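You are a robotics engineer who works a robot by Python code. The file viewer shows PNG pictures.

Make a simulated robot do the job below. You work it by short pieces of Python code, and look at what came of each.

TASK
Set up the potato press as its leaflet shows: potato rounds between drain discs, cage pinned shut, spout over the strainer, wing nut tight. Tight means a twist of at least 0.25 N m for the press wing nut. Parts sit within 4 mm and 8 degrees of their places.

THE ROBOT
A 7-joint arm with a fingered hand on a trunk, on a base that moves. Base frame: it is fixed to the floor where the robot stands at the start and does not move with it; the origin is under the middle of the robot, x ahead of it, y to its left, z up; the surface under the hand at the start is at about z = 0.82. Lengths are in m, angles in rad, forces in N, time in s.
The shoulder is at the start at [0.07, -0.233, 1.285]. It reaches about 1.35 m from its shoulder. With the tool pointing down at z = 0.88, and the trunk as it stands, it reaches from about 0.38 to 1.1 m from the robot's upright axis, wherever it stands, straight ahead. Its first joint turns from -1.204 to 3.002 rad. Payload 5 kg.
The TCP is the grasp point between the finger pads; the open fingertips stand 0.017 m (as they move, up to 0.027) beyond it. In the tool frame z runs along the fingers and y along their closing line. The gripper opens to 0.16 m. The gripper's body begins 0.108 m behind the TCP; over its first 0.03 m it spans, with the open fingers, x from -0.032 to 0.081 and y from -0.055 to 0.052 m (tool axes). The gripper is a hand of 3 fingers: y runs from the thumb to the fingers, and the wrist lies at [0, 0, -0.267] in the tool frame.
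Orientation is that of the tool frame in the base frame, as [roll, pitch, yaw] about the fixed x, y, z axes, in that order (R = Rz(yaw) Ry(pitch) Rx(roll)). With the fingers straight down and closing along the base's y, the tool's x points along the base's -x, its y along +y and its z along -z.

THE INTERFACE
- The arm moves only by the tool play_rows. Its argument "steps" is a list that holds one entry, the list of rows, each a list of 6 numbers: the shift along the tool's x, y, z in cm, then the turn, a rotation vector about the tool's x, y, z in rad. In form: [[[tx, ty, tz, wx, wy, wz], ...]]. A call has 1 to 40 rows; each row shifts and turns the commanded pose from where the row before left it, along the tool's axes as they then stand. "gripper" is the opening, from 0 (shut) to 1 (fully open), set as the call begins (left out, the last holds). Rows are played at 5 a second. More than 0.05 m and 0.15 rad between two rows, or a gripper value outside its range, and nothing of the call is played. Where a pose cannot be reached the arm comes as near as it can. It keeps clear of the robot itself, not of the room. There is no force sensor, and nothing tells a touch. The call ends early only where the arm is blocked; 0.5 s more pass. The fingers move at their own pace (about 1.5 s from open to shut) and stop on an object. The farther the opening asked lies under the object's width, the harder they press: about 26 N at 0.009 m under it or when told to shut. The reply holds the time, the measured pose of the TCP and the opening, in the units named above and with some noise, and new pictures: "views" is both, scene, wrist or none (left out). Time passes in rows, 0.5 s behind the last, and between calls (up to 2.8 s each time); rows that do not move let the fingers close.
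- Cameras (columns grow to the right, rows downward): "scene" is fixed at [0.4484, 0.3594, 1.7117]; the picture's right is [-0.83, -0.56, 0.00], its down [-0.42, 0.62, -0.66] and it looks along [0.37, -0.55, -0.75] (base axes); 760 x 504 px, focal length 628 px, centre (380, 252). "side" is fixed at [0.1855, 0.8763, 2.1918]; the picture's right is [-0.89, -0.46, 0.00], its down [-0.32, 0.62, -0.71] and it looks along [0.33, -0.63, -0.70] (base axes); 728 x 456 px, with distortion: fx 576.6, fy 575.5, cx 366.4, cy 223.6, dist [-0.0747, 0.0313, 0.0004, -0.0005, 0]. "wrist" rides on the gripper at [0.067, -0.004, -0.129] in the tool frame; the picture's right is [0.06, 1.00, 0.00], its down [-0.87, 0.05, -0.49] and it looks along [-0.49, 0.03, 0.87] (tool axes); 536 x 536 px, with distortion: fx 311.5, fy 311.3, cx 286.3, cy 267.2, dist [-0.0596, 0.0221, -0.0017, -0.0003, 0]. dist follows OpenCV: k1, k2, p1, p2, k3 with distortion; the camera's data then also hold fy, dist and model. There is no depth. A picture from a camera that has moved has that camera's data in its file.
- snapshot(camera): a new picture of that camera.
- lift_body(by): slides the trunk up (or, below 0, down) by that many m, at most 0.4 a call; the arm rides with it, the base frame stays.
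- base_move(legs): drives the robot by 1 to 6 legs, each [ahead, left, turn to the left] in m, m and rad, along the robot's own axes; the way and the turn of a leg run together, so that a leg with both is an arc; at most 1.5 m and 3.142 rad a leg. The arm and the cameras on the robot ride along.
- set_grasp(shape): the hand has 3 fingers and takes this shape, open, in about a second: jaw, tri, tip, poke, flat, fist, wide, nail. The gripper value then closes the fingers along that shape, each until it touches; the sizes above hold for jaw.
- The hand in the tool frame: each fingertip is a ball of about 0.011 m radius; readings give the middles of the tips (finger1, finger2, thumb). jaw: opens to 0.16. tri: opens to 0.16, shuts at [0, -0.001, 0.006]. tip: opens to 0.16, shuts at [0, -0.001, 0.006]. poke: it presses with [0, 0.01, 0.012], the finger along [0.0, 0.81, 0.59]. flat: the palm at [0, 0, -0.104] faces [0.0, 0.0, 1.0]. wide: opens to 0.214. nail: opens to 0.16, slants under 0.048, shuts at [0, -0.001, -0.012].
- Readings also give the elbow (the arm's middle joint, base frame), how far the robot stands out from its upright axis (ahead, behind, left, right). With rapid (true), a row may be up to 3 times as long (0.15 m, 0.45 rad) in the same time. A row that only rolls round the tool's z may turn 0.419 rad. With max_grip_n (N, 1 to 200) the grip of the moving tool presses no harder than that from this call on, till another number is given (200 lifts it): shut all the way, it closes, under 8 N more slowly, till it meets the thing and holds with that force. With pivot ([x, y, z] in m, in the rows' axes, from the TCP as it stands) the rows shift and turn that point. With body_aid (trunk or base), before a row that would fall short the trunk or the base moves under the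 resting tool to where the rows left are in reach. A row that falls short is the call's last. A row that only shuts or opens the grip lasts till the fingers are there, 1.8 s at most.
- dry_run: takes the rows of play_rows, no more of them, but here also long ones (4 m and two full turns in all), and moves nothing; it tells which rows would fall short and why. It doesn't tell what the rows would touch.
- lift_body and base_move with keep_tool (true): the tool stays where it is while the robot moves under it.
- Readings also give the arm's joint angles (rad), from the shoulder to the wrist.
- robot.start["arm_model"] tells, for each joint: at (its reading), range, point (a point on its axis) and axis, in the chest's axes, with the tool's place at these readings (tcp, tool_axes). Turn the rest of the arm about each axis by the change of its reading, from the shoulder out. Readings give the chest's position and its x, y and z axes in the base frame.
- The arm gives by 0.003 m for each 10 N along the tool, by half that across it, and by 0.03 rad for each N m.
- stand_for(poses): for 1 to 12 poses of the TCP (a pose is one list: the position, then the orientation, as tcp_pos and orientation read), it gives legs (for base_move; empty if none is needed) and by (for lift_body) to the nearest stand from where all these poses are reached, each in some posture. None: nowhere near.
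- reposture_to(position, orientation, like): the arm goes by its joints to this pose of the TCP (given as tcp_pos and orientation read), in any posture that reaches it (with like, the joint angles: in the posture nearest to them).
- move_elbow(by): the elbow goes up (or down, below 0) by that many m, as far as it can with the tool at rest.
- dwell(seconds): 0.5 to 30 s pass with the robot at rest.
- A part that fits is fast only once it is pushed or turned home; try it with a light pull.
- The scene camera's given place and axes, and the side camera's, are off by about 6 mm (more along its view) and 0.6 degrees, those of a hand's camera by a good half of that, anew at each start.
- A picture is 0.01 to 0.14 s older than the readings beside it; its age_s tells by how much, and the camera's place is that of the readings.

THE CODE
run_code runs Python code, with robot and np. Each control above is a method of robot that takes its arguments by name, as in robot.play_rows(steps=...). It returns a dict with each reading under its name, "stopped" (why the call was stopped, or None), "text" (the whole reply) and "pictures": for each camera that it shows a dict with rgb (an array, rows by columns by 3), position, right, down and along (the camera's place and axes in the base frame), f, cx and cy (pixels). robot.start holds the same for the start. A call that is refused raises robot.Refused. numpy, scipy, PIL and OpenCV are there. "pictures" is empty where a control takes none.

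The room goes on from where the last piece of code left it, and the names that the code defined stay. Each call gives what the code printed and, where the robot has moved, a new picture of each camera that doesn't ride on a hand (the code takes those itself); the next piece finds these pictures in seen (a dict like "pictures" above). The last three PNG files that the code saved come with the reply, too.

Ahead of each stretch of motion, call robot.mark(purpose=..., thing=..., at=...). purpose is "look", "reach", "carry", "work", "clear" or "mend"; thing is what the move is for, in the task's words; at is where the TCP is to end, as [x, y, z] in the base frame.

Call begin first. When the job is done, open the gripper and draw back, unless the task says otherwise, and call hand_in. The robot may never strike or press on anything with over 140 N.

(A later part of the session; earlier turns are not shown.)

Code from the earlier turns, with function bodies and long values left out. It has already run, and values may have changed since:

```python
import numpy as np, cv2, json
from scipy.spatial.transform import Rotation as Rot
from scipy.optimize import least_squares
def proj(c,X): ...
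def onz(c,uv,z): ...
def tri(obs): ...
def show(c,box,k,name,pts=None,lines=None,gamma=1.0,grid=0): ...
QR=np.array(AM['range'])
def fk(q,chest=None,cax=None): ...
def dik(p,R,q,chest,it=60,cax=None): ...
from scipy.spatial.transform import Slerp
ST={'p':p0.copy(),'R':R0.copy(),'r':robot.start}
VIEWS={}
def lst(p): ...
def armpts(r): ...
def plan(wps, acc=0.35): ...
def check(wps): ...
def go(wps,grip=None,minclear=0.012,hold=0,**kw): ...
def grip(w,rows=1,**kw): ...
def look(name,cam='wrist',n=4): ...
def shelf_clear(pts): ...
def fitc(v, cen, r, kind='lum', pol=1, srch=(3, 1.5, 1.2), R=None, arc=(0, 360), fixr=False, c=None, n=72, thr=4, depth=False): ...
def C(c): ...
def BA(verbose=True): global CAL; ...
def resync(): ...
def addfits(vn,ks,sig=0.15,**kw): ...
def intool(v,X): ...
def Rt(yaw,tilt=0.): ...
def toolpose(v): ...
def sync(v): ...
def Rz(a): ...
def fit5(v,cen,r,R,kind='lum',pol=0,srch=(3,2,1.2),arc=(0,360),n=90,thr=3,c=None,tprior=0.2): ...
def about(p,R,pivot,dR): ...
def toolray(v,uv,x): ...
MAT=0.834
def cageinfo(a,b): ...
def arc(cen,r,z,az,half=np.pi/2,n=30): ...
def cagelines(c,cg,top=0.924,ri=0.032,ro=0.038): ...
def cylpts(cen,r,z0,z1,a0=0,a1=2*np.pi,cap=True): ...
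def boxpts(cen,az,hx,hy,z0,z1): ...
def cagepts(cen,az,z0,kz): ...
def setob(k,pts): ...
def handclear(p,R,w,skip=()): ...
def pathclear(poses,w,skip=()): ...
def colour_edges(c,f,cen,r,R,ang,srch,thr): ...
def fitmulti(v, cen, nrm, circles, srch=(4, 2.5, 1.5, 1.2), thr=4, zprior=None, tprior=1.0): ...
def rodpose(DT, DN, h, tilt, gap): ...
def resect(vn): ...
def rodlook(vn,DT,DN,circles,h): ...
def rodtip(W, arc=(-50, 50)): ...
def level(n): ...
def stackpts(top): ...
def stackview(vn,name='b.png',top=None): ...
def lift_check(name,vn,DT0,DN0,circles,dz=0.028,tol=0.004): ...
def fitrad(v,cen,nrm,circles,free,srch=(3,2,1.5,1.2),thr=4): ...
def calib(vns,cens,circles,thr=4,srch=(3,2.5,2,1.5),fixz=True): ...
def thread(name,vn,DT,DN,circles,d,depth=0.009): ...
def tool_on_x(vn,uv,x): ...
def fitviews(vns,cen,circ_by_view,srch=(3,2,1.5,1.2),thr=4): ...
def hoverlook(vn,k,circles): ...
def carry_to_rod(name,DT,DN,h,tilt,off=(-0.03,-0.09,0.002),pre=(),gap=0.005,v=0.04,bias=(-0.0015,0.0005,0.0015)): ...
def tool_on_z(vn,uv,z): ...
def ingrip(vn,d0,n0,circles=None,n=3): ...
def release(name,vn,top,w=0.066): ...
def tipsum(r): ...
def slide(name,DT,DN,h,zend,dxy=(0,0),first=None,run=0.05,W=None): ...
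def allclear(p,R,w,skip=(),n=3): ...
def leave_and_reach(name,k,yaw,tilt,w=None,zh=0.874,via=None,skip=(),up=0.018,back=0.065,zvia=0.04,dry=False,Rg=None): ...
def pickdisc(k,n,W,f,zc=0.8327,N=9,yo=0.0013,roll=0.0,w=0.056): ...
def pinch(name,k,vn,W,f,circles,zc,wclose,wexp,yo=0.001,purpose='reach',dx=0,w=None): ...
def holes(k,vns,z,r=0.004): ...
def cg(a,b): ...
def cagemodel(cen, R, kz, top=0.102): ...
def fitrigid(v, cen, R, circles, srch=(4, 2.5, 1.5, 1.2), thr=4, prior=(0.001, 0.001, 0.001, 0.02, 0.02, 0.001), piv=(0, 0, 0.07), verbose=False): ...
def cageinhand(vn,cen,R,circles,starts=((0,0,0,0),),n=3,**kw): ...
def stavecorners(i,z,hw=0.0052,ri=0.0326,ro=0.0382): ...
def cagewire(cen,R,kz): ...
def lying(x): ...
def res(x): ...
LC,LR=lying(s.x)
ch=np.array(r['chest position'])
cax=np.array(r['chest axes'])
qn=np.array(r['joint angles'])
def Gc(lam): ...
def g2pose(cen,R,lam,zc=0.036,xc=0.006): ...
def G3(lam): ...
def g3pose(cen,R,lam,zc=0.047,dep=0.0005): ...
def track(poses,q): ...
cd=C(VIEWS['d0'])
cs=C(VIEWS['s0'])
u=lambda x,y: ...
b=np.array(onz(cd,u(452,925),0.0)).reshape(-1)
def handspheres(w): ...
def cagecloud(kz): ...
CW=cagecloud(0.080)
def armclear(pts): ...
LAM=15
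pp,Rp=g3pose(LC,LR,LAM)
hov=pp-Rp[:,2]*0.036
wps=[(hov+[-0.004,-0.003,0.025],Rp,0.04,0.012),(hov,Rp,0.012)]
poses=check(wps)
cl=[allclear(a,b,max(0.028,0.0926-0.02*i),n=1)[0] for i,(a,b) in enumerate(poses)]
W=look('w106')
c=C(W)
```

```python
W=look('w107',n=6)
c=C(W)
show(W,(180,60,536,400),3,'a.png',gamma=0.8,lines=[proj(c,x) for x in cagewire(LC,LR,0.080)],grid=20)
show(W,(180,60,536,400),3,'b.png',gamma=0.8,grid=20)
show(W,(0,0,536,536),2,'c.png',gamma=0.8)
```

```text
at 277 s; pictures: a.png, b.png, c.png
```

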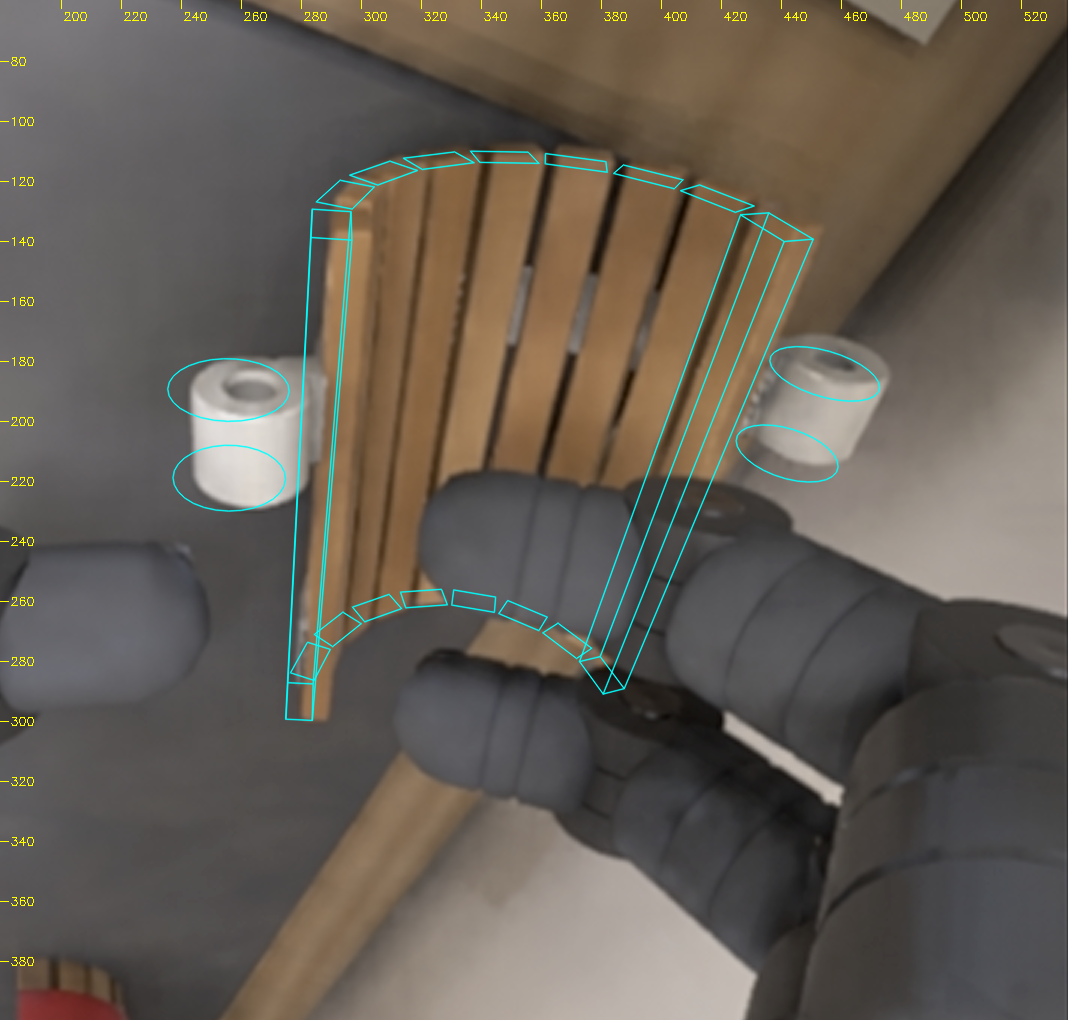

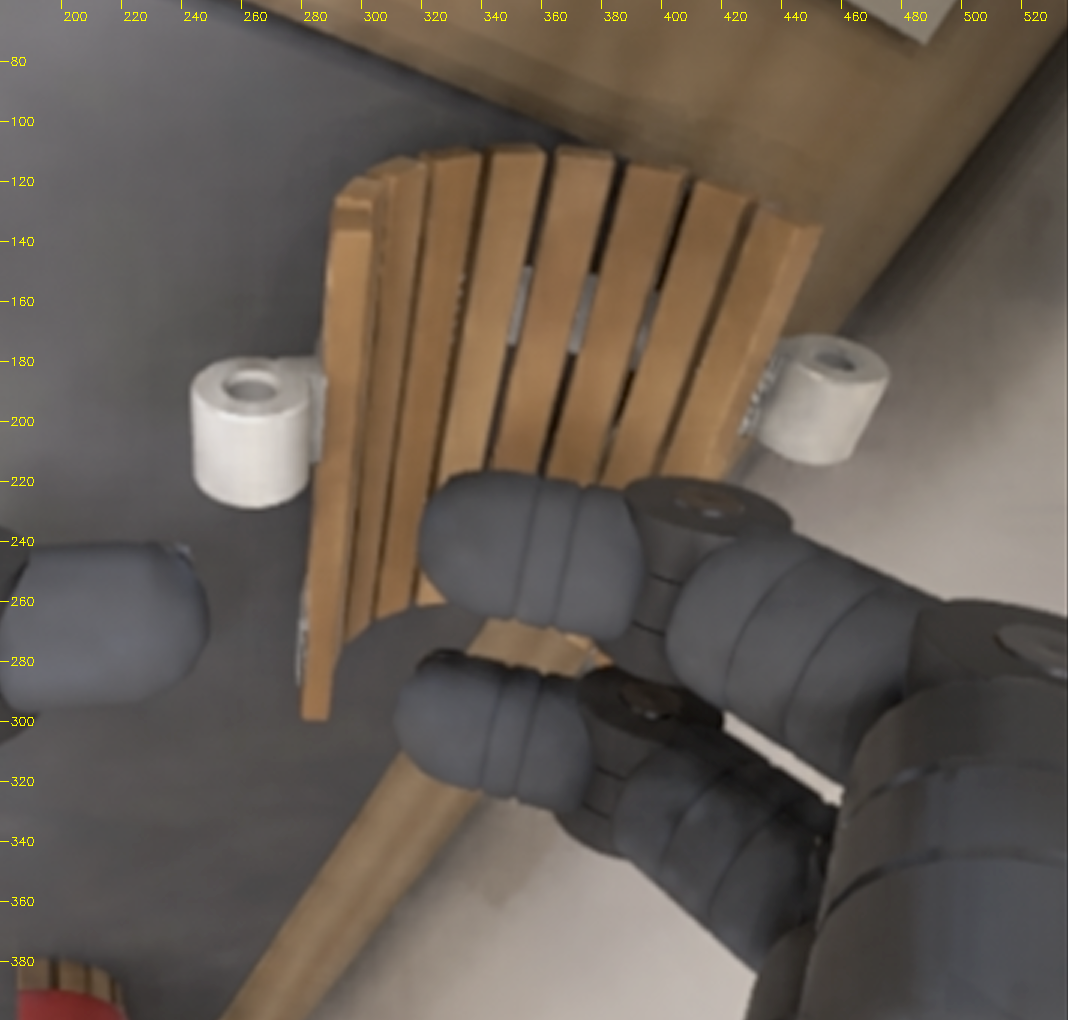

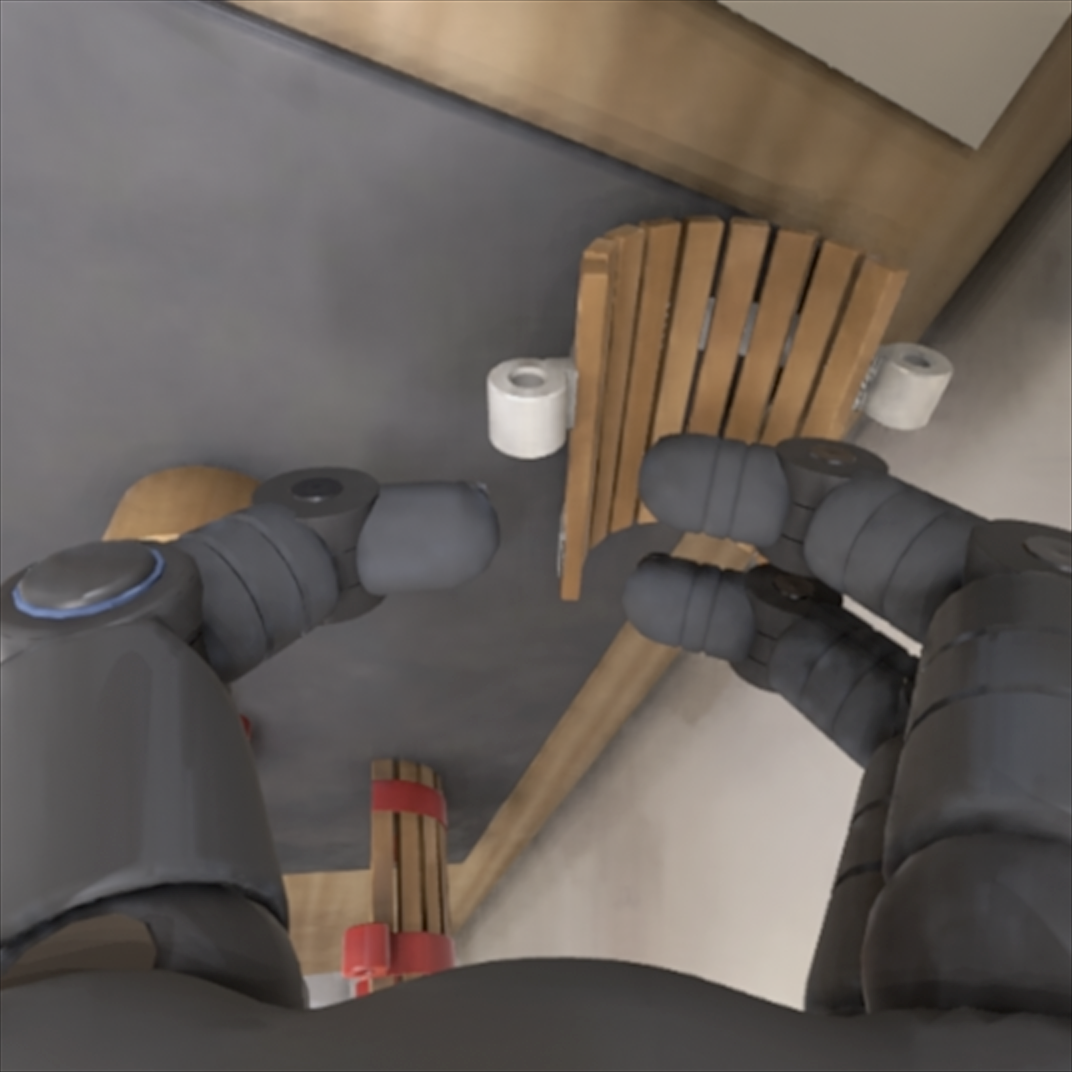

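```python
obs=[(stavecorners(8,0.102)[2],(290.7,136.7)),(stavecorners(8,0.102)[3],(303.3,136.7)),(stavecorners(8,0)[2],(280.3,299.5)),(stavecorners(8,0)[3],(289,299.5)),
 ((0,0.05,0.080),(262.8,188.3)),((0,-0.05,0.080),(457.8,179.6)),(stavecorners(0,0.102)[1],(453.3,135.3)),(stavecorners(4,0.102)[3],(365,111)),(stavecorners(4,0.102)[0],(384,112.3))]
Pm=np.array([o[0] for o in obs],float); uv=np.array([o[1] for o in obs])
x0=np.r_[LC+LR[:,2]*0.051,1.8405,0,0]
def res(x,w=1.0):
    ce,R=lying(x); return np.r_[(proj(c,Pm@R.T+ce)-uv).ravel(),(x[2]-0.8725)*1000*w*0.5,x[5]*100*w]
s=least_squares(res,x0,x_scale=[1e-3,1e-3,1e-3,1e-2,1e-2,1e-2]); print(s.x,s.fun.round(1))
LC2,LR2=lying(s.x)
show(W,(180,60,536,400),3,'a.png',gamma=0.8,lines=[proj(c,x) for x in cagewire(LC2,LR2,0.080)],grid=20)
pp2,Rp2=g3pose(LC2,LR2,LAM); print(pp2,pp,intool(W,pp2),(Rot.from_matrix(toolpose(W)[1].T@Rp2).as_rotvec()))
setob('wcage',CW@LR2.T+LC2)
for d in (0.03,0.02,0.01,0): print(d,allclear(pp2-Rp2[:,2]*d,Rp2,0.028), allclear(pp2-Rp2[:,2]*d,Rp2,0.02))
print(ST['r']['text'])
```

```text
[ 0.9974 -0.2562  0.8716  1.8469 -0.1002  0.0083] [  1.8  -1.5   2.5  -0.4   1.9  -4.    1.9  -3.2   2.1  -4.1   7.5   5.2   8.3   4.  -14.    1.8 -13.2   1.2  -0.5   0.8]
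[ 0.9697 -0.2716  0.8504] [ 0.964  -0.2733  0.8525] [0.001  0.0056 0.0404] [-0.0603 -0.0069  0.0042]
0.03 [(5.8, 'wcage'), (35.2, 'block'), (40.6, 'leaflet')] [(4.3, 'wcage'), (37.7, 'block'), (40.6, 'leaflet')]
0.02 [(2.5, 'wcage'), (31.3, 'block'), (33.3, 'leaflet')] [(1.3, 'wcage'), (33.3, 'leaflet'), (33.5, 'block')]
0.01 [(3.6, 'wcage'), (26.3, 'leaflet'), (27.5, 'block')] [(3.3, 'wcage'), (26.3, 'leaflet'), (29.5, 'block')]
0 [(6.2, 'wcage'), (19.8, 'leaflet'), (23.2, 'block')] [(5.7, 'wcage'), (19.8, 'leaflet'), (24.3, 'block')]
clock: 277.0
tcp_pos: [0.953, -0.2661, 0.8861]
orientation: [2.92, 0.257, 1.782]
width: 0.0278
shape: nail
fingertips: [[0.0149, 0.0249, -0.0121], [-0.0148, 0.025, -0.0114], [0.0008, -0.0264, -0.013]]
joint angles: [2.328, 0.051, -2.077, 1.566, -1.199, 0.424, 2.44]
elbow: [0.5264, -0.4633, 1.3191]
joints allow a turn about the tool's z of: [0.524, -5.76]
trunk travel left (down, up): [-0.335, 0.605]
robot x, y, heading: [0.1388, -0.0824, -0.338]
stands out: [0.896, 0.28, 0.28, 0.322]
chest position: [0.1432, -0.087, 0.9448]
chest axes: [[0.9431, -0.3325, -0.0045], [0.3325, 0.9431, 0.0014], [0.0038, -0.0028, 1.0]]
at 277 s; pictures: a.png
```

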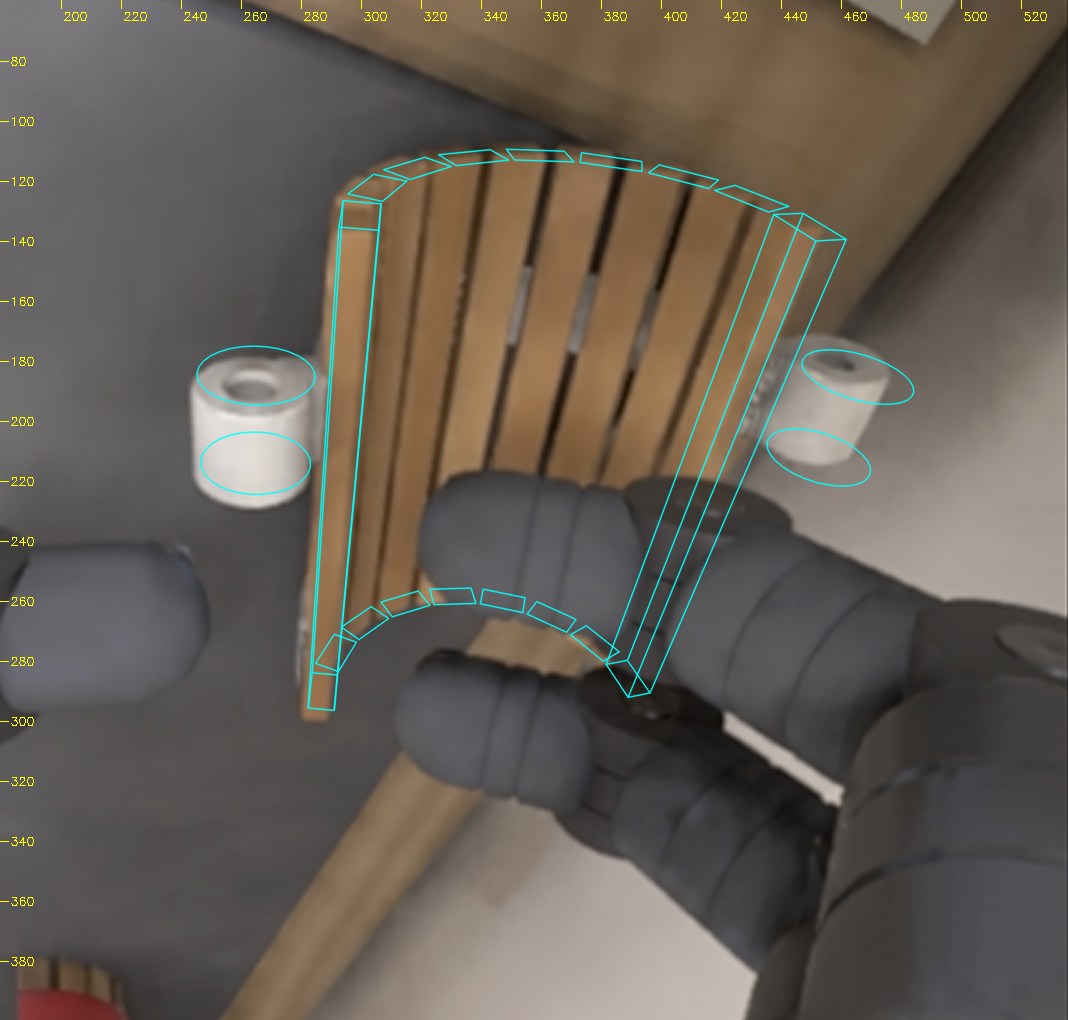

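```python
Pm[7]=stavecorners(3,0.102)[3]; Pm[8]=stavecorners(3,0.102)[0]
s=least_squares(res,x0,x_scale=[1e-3,1e-3,1e-3,1e-2,1e-2,1e-2]); print(s.x,s.fun.round(1))
LC2,LR2=lying(s.x)
show(W,(180,60,536,400),3,'a.png',gamma=0.8,lines=[proj(c,x) for x in cagewire(LC2,LR2,0.080)],grid=20)
pp2,Rp2=g3pose(LC2,LR2,LAM); print(pp2,pp,intool(W,pp2),(Rot.from_matrix(toolpose(W)[1].T@Rp2).as_rotvec()))
setob('wcage',CW@LR2.T+LC2)
for d in (0.03,0.02,0.01,0): print(d,allclear(pp2-Rp2[:,2]*d,Rp2,0.028), allclear(pp2-Rp2[:,2]*d,Rp2,0.02))
print(toolpose(W),ST['p'])
```

```text
[ 0.9955 -0.2559  0.8715  1.8431  0.0022  0.0036] [-0.4 -0.   0.7  0.6 -0.5 -0.3 -0.3 -0.2 -0.3 -0.1 -0.2 -0.8  1.2 -0.8 -1.   0.2  0.6  1.4 -0.5  0.4]
[ 0.9658 -0.2716  0.8535] [ 0.964  -0.2733  0.8525] [0.001  0.0025 0.0364] [ 0.0399 -0.0036 -0.0174]
0.03 [(5.8, 'wcage'), (35.9, 'leaflet'), (40.0, 'block')] [(4.3, 'wcage'), (35.9, 'leaflet'), (42.6, 'block')]
0.02 [(2.5, 'wcage'), (29.1, 'leaflet'), (35.2, 'block')] [(1.3, 'wcage'), (29.1, 'leaflet'), (38.0, 'block')]
0.01 [(3.6, 'wcage'), (22.6, 'leaflet'), (31.3, 'block')] [(3.3, 'wcage'), (22.6, 'leaflet'), (33.8, 'block')]
0 [(6.2, 'wcage'), (16.6, 'leaflet'), (27.6, 'block')] [(5.7, 'wcage'), (16.6, 'leaflet'), (29.5, 'block')]
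(array([ 0.9539, -0.2661,  0.8875]), array([[-0.2012,  0.9424,  0.2671],
       [ 0.9467,  0.2571, -0.1942],
       [-0.2517,  0.2138, -0.9439]])) [ 0.9545 -0.2662  0.8866]
at 277 s; pictures: a.png
```

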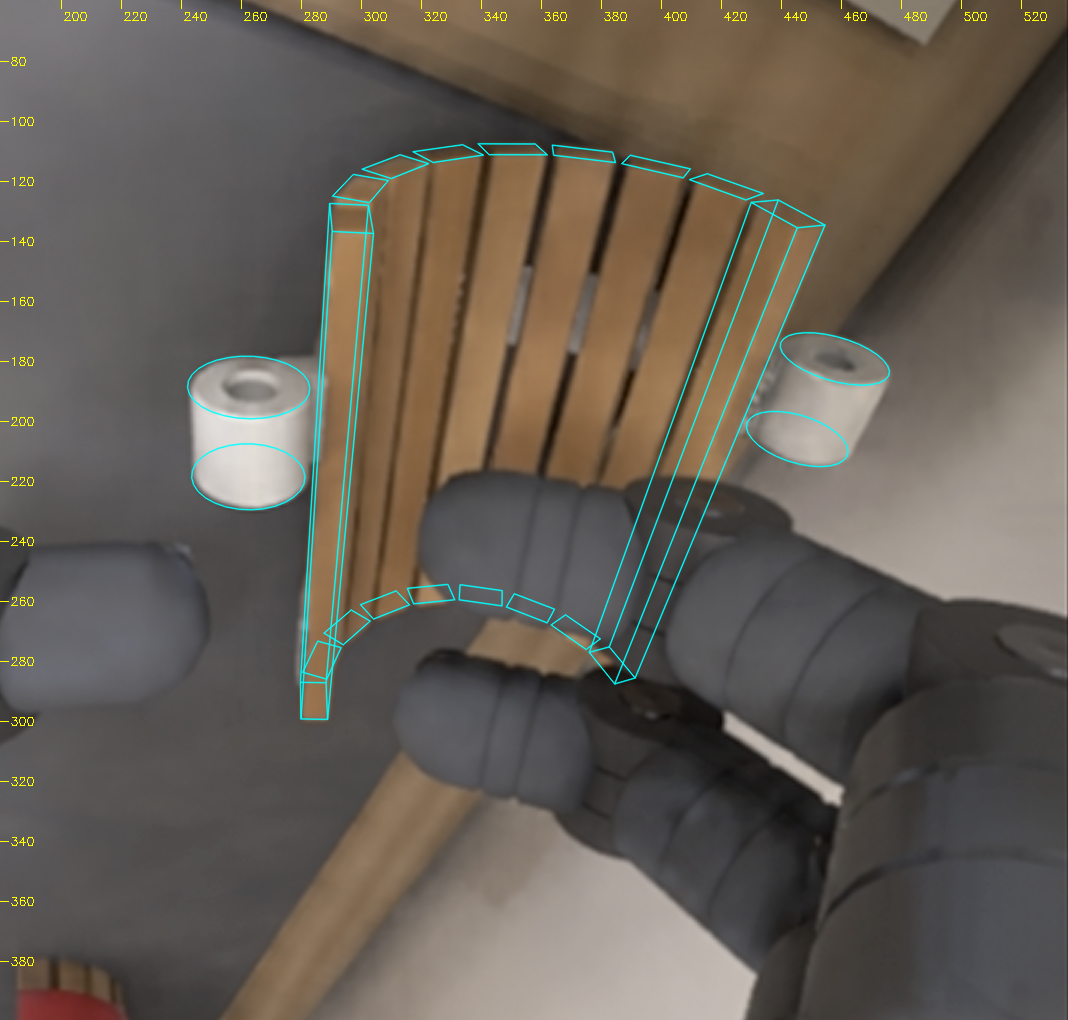

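```python
LC,LR=LC2,LR2
pp,Rp=g3pose(LC,LR,LAM,zc=0.046,dep=0.0012); pp=pp-Rp[:,1]*0.0006
a=np.radians(80); tdir=LR@np.array([np.sin(a),-np.cos(a),0])
sync(W)
wps=[(pp-tdir*0.02,Rp,0.012,0.008),(pp,Rp,0.007,0)]
poses=plan(wps)
print([allclear(p,R,0.024,n=1)[0] for p,R in poses])
robot.mark(purpose='mend',thing='white-knuckle cage half',at=[float(v) for v in pp])
go(wps,grip=0.022,hold=1)
W=look('w108',n=4); c=C(W)
show(W,(180,60,536,400),3,'a.png',gamma=0.8,lines=[proj(c,x) for x in cagewire(LC,LR,0.080)],grid=20)
print(toolpose(W)[0],pp,intool(W,pp))
```

```text
[(7.3, 'wcage'), (6.8, 'wcage'), (6.9, 'wcage'), (7.0, 'wcage'), (7.7, 'wcage')]
5 rows; clear (np.float64(0.1), np.float64(0.1), array([ 2.28,  0.03, -2.11,  1.53, -1.19,  0.43,  2.41]), np.float64(0.0))
t 278.5 tcp [ 0.9659 -0.2739  0.8537] err mm [ 0.3 -1.2  1. ] rot [ 2. -3. -4.] w 0.0215 stop None
   q [2.279, 0.03, -2.101, 1.524, -1.203, 0.422, 2.409] elb [0.5469, -0.4579, 1.2973] chest z 0.9448 shelf 0.106 tips [[0.0155, 0.0223, -0.0124], [-0.0148, 0.0205, -0.0116], [-0.0002, -0.0222, -0.0127]]
[ 0.9658 -0.2749  0.8527] [ 0.9656 -0.2727  0.8527] [ 0.0021  0.0004 -0.0005]
at 278 s; pictures: scene, side, a.png
```

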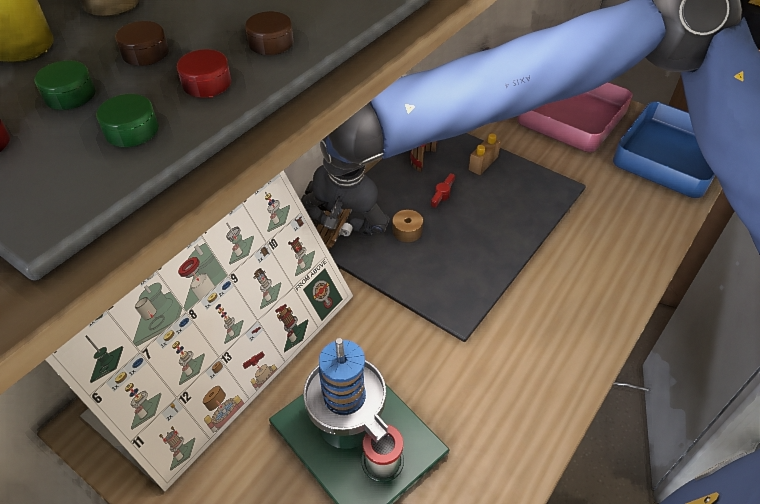

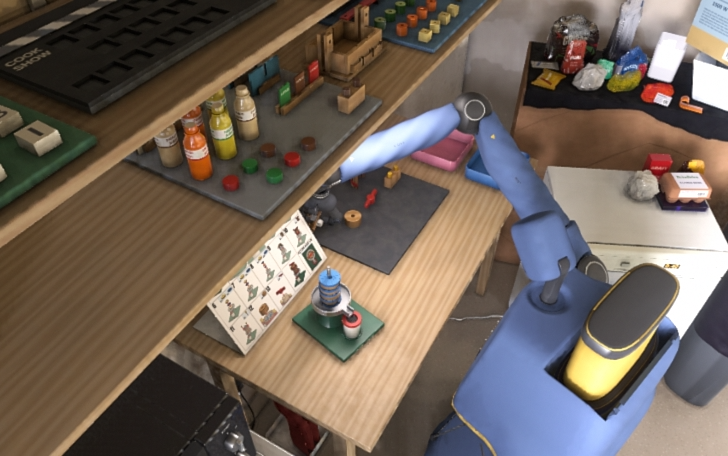

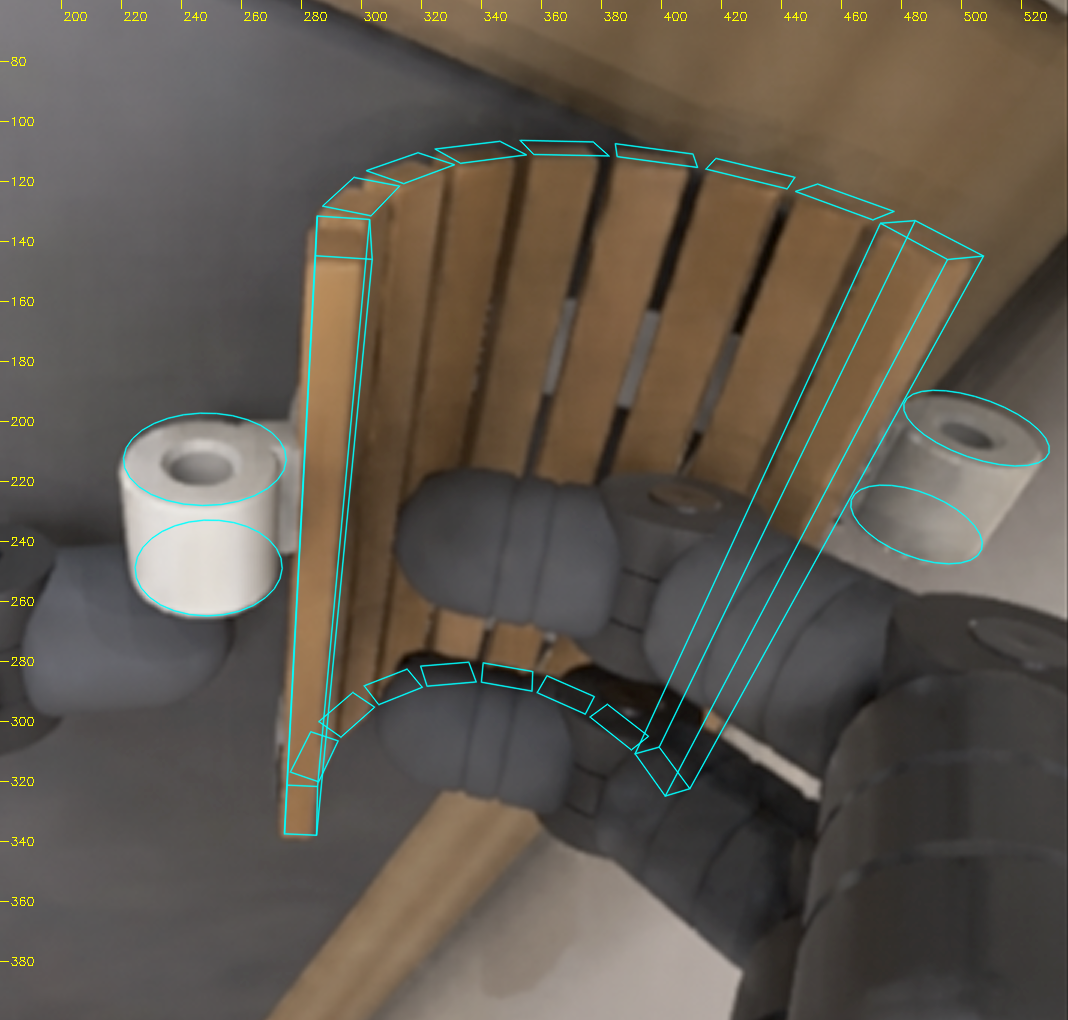

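```python
r=grip(0.0,rows=1,max_grip_n=20)
W=look('w109',n=4); c=C(W)
show(W,(180,60,536,400),3,'a.png',gamma=0.8,lines=[proj(c,x) for x in cagewire(LC,LR,0.080)],grid=20)
show(W,(180,60,536,400),3,'b.png',gamma=0.8,grid=20)
print(toolpose(W)[0],pp,intool(W,pp))
```

```text
t 279.8 tcp [ 0.9661 -0.2739  0.8538] err mm [ 0.5 -1.2  1.1] rot [ 2. -3. -4.] w 0.0048 stop None
   q [2.279, 0.03, -2.101, 1.524, -1.203, 0.421, 2.409] elb [0.5469, -0.4579, 1.2973] chest z 0.9448 shelf 0.106 tips [[0.0151, 0.0133, -0.0119], [-0.0152, 0.0112, -0.0124], [0.0, -0.0151, -0.0134]]
[ 0.966  -0.2749  0.8527] [ 0.9656 -0.2727  0.8527] [ 0.0022  0.0002 -0.0006]
at 280 s; pictures: scene, side, a.png, b.png
```

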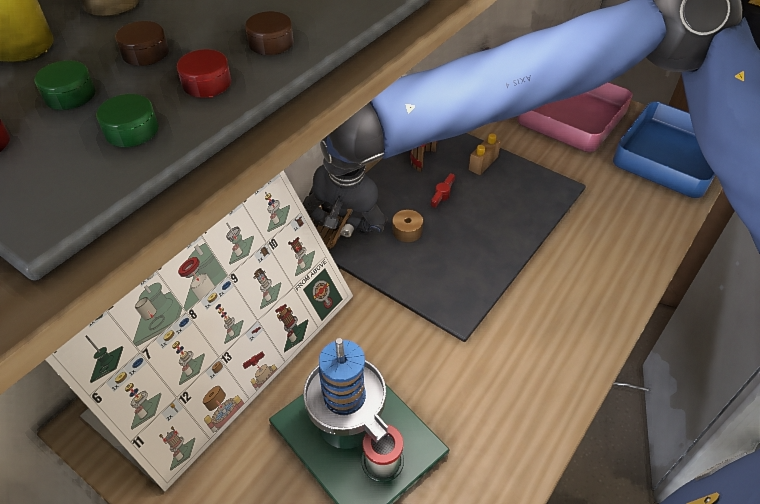

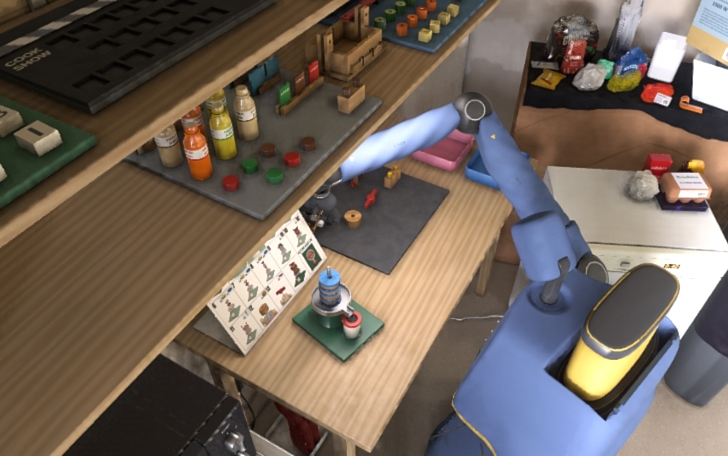

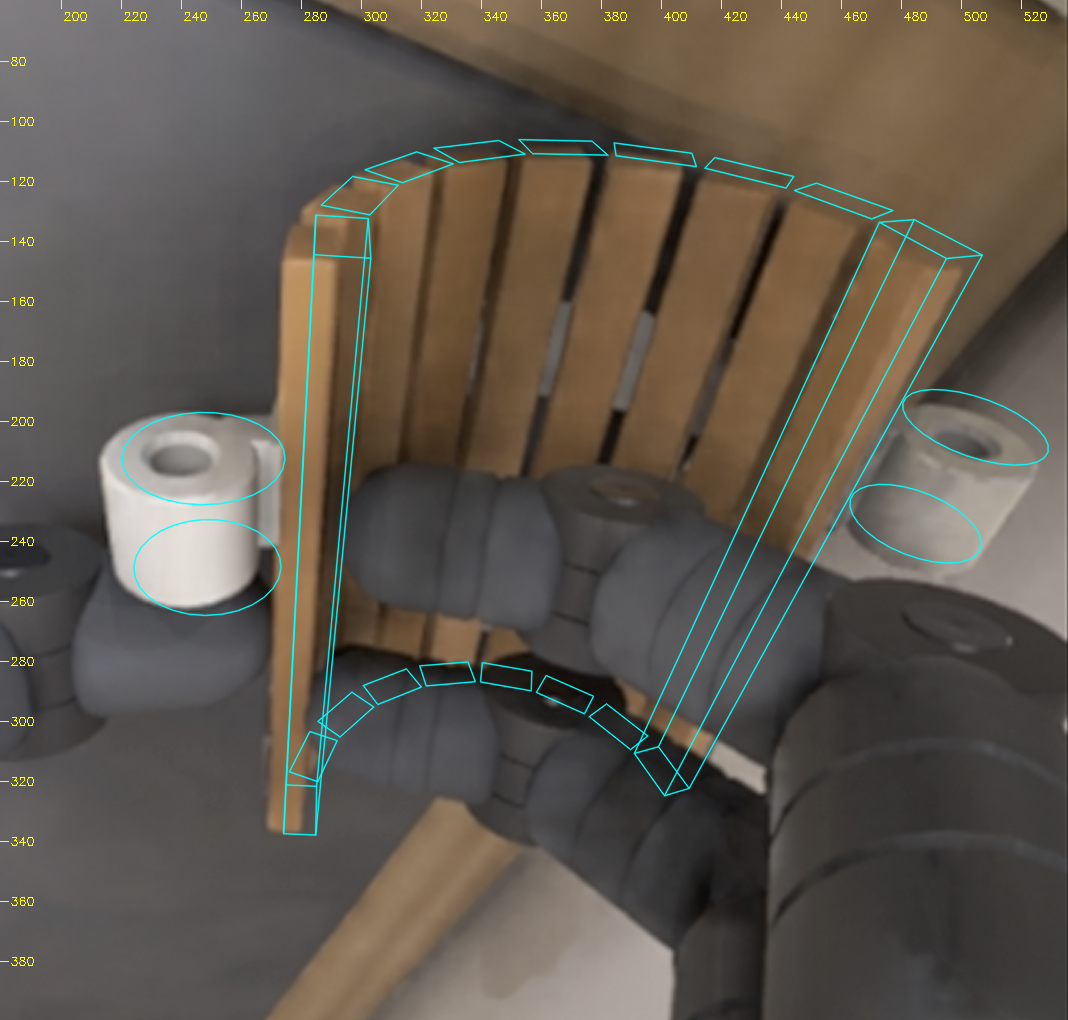

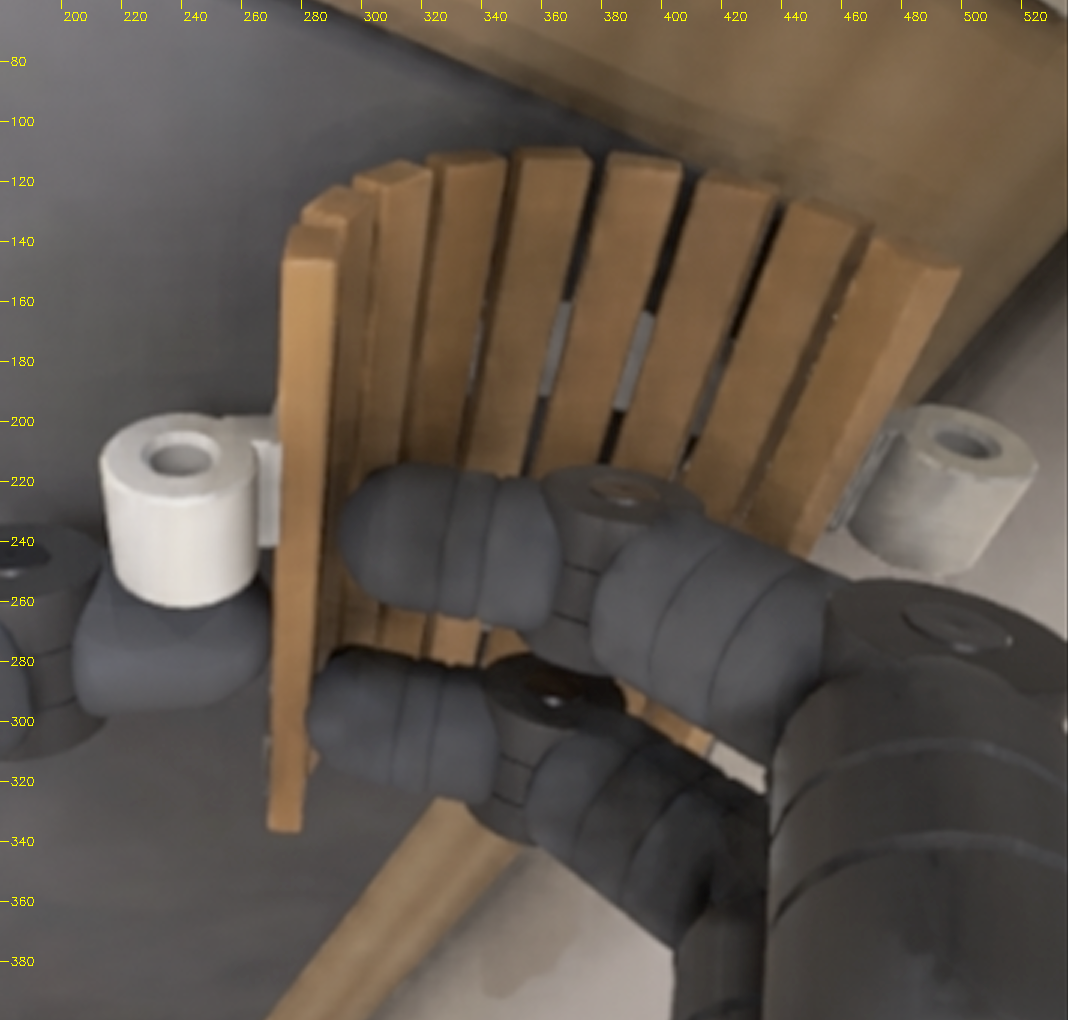

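```python
def fitpts(v,Pm,uv,cen,R):
    c=C(v); Pm=np.array(Pm,float); uv=np.array(uv,float); piv=np.array([0,0,0.05])
    def un(x):
        Rr=Rot.from_rotvec(x[3:]*0.01).as_matrix()@R; return cen+R@piv+x[:3]*1e-3-Rr@piv,Rr
    def res(x):
        ce,Rr=un(x); return (proj(c,Pm@Rr.T+ce)-uv).ravel()
    s=least_squares(res,np.zeros(6)); return (*un(s.x),s.fun)
uv=[(274,146.3),(291.3,146.5),(268.7,336),(280,336.7),(240,212),(501.5,207.5),(500,149),(381.5,114.5),(406.5,116)]
ce,Rc,e=fitpts(W,Pm,uv,LC,LR); print(ce,Rc,e.round(1))
p,Rw=toolpose(W); HC=intool(W,ce); HR=Rw.T@Rc
print('in tool',HC,HR)
# contact places in the cage frame
for tp in ST['r']['fingertips']:
    x=(np.array(tp)+[0,0.0012,0]-HC)@HR; print(x.round(4),'r',np.hypot(x[0],x[1]).round(4),'ang',np.degrees(np.arctan2(x[1],x[0])).round(1))
sync(W); W0=W
pl=ST['p']+[0,0,0.012]
robot.mark(purpose='mend',thing='white-knuckle cage half',at=[0.715,-0.262,0.88])
go([(pl,ST['R'],0.005,0)])
W=look('w110',n=4); c=C(W); p,Rw=toolpose(W)
show(W,(180,60,536,400),3,'a.png',gamma=0.8,lines=[proj(c,x) for x in cagewire(p+Rw@HC,Rw@HR,0.080)],grid=20)
```

```text
[ 1.0072 -0.3067  0.8714] [[ 0.0433 -0.9604 -0.2752]
 [ 0.0092 -0.2751  0.9614]
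 [-0.999  -0.0442 -0.003 ]] [-0.5 -0.2  0.7  1.   0.6 -0.1 -0.2  0.1 -1.1 -1.  -1.1 -1.4  1.3 -0.2 -0.8 -0.4  1.1  2. ]
in tool [-0.0434  0.0342 -0.0017] [[ 0.2552 -0.0453  0.9658]
 [-0.131  -0.9913 -0.0119]
 [ 0.958  -0.1235 -0.2589]]
[0.0078 0.0181 0.0594] r 0.0197 ang 66.8
[-0.0002  0.0216  0.0303] r 0.0216 ang 90.5
[0.0062 0.0471 0.0456] r 0.0475 ang 82.5
3 rows; clear (np.float64(0.105), np.float64(0.105), array([ 2.29,  0.03, -2.1 ,  1.52, -1.21,  0.44,  2.39]), np.float64(0.0))
t 280.8 tcp [ 0.965  -0.2731  0.8644] err mm [-1.   1.8 -0.3] rot [ 2. -3. -4.] w 0.0033 stop None
   q [2.3, 0.028, -2.107, 1.522, -1.201, 0.443, 2.405] elb [0.5415, -0.4552, 1.3053] chest z 0.9446 shelf 0.105 tips [[0.015, 0.012, -0.0121], [-0.0152, 0.0112, -0.0124], [0.0006, -0.0114, -0.0143]]
at 281 s; pictures: scene, side, a.png
```

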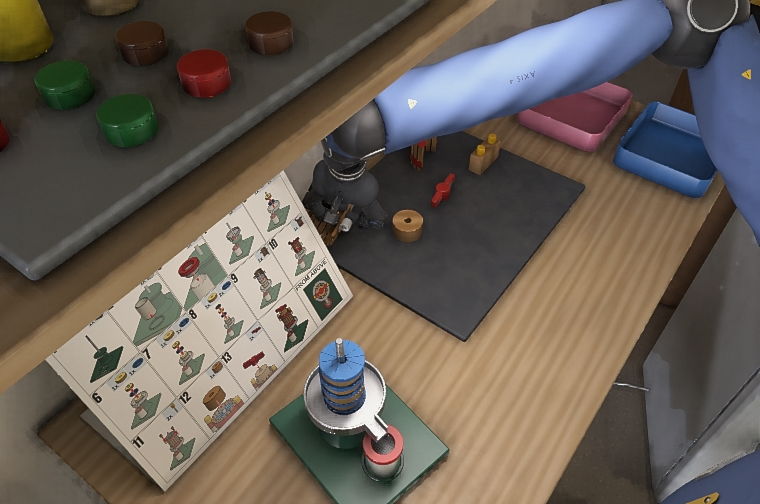

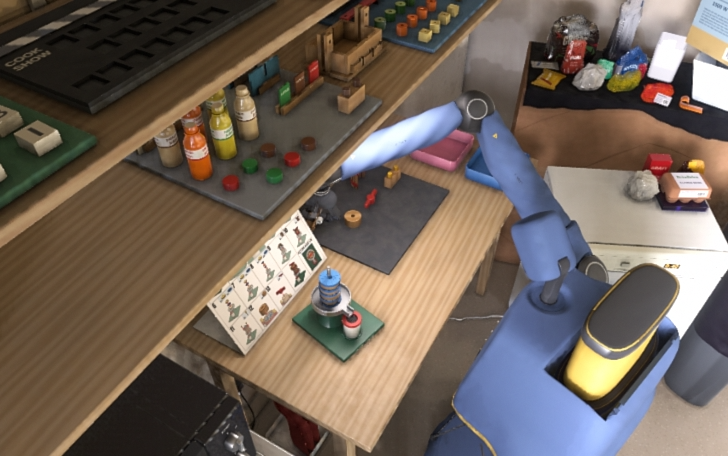

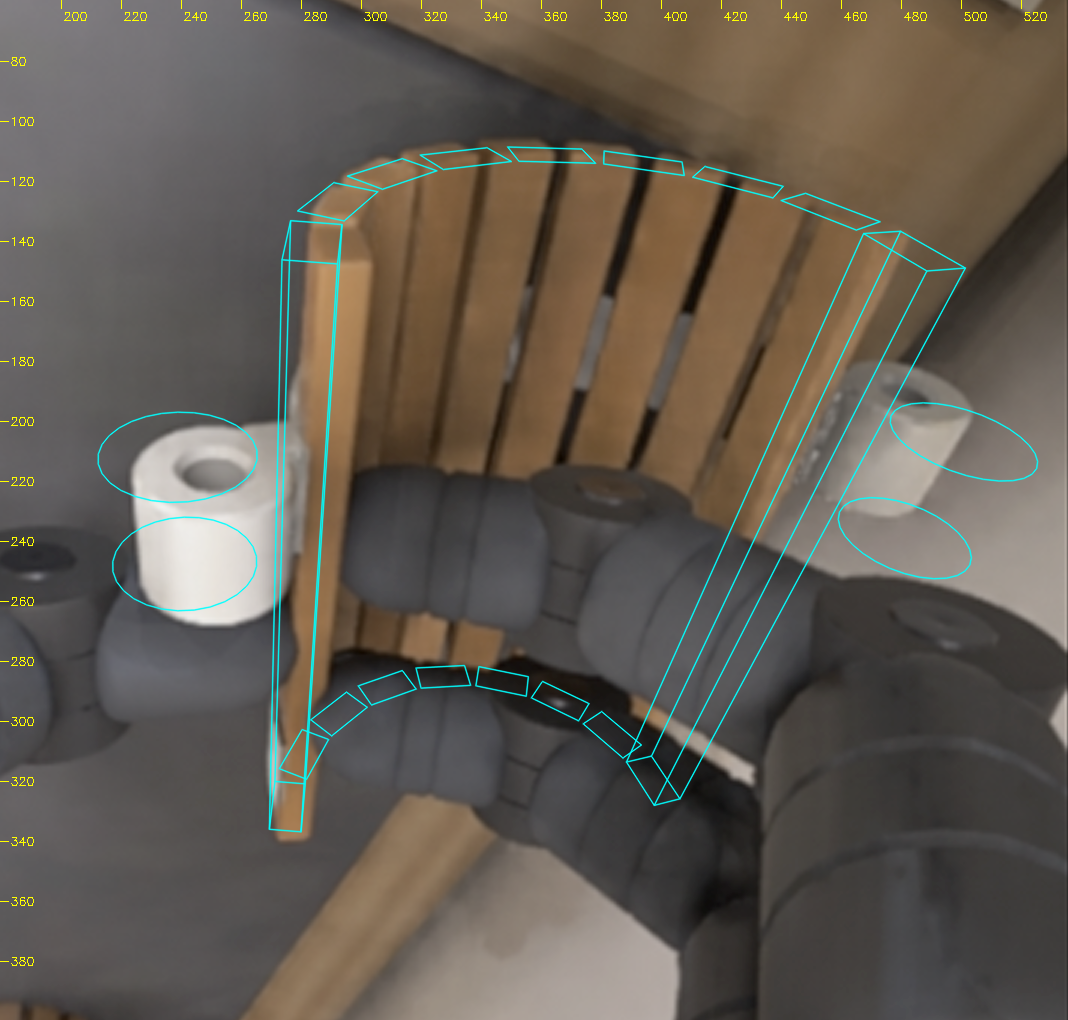

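```python
show(W,(180,60,536,400),3,'b.png',gamma=0.8,grid=20)
uv=[(284.5,147),(303,147),(271.7,339),(283,339.5),(250,216),(481,191),(481,136)]
ce,Rc,e=fitpts(W,Pm[:7],uv,p+Rw@HC,Rw@HR); print(ce,Rc,e.round(1))
HC2=intool(W,ce); HR2=Rw.T@Rc
print('in tool',HC2,HR2,Rot.from_matrix(HR2@HR.T).as_rotvec())
for tp in ST['r']['fingertips']:
    x=(np.array(tp)+[0,0.0012,0]-HC2)@HR2; print(x.round(4),'r',np.hypot(x[0],x[1]).round(4),'ang',np.degrees(np.arctan2(x[1],x[0])).round(1))
print('lowest',(CW@Rc.T+ce)[:,2].min())
show(W,(180,60,536,400),3,'a.png',gamma=0.8,lines=[proj(c,x) for x in cagewire(ce,Rc,0.080)],grid=20)
show(W,(220,220,340,340),8,'c.png',gamma=0.6,grid=20)
```

```text
[ 1.0072 -0.3065  0.8795] [[-0.1296 -0.9576 -0.2572]
 [-0.0566 -0.2518  0.9661]
 [-0.9899  0.1398 -0.0215]] [ 0.2 -0.1  0.   0.2  0.7  0.8  0.  -0.5 -0.9 -0.6 -0.8 -1.4  0.8  1.5]
in tool [-0.0429  0.0346  0.003 ] [[ 0.2288 -0.0713  0.9709]
 [-0.3129 -0.9498  0.004 ]
 [ 0.9218 -0.3047 -0.2396]] [ 0.1849 -0.0206 -0.0313]
[0.006  0.0208 0.0597] r 0.0217 ang 73.9
[-0.0009  0.0238  0.0305] r 0.0238 ang 92.2
[0.008  0.0447 0.0462] r 0.0454 ang 79.8
lowest 0.8368049318001246
at 281 s; pictures: b.png, a.png, c.png
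```

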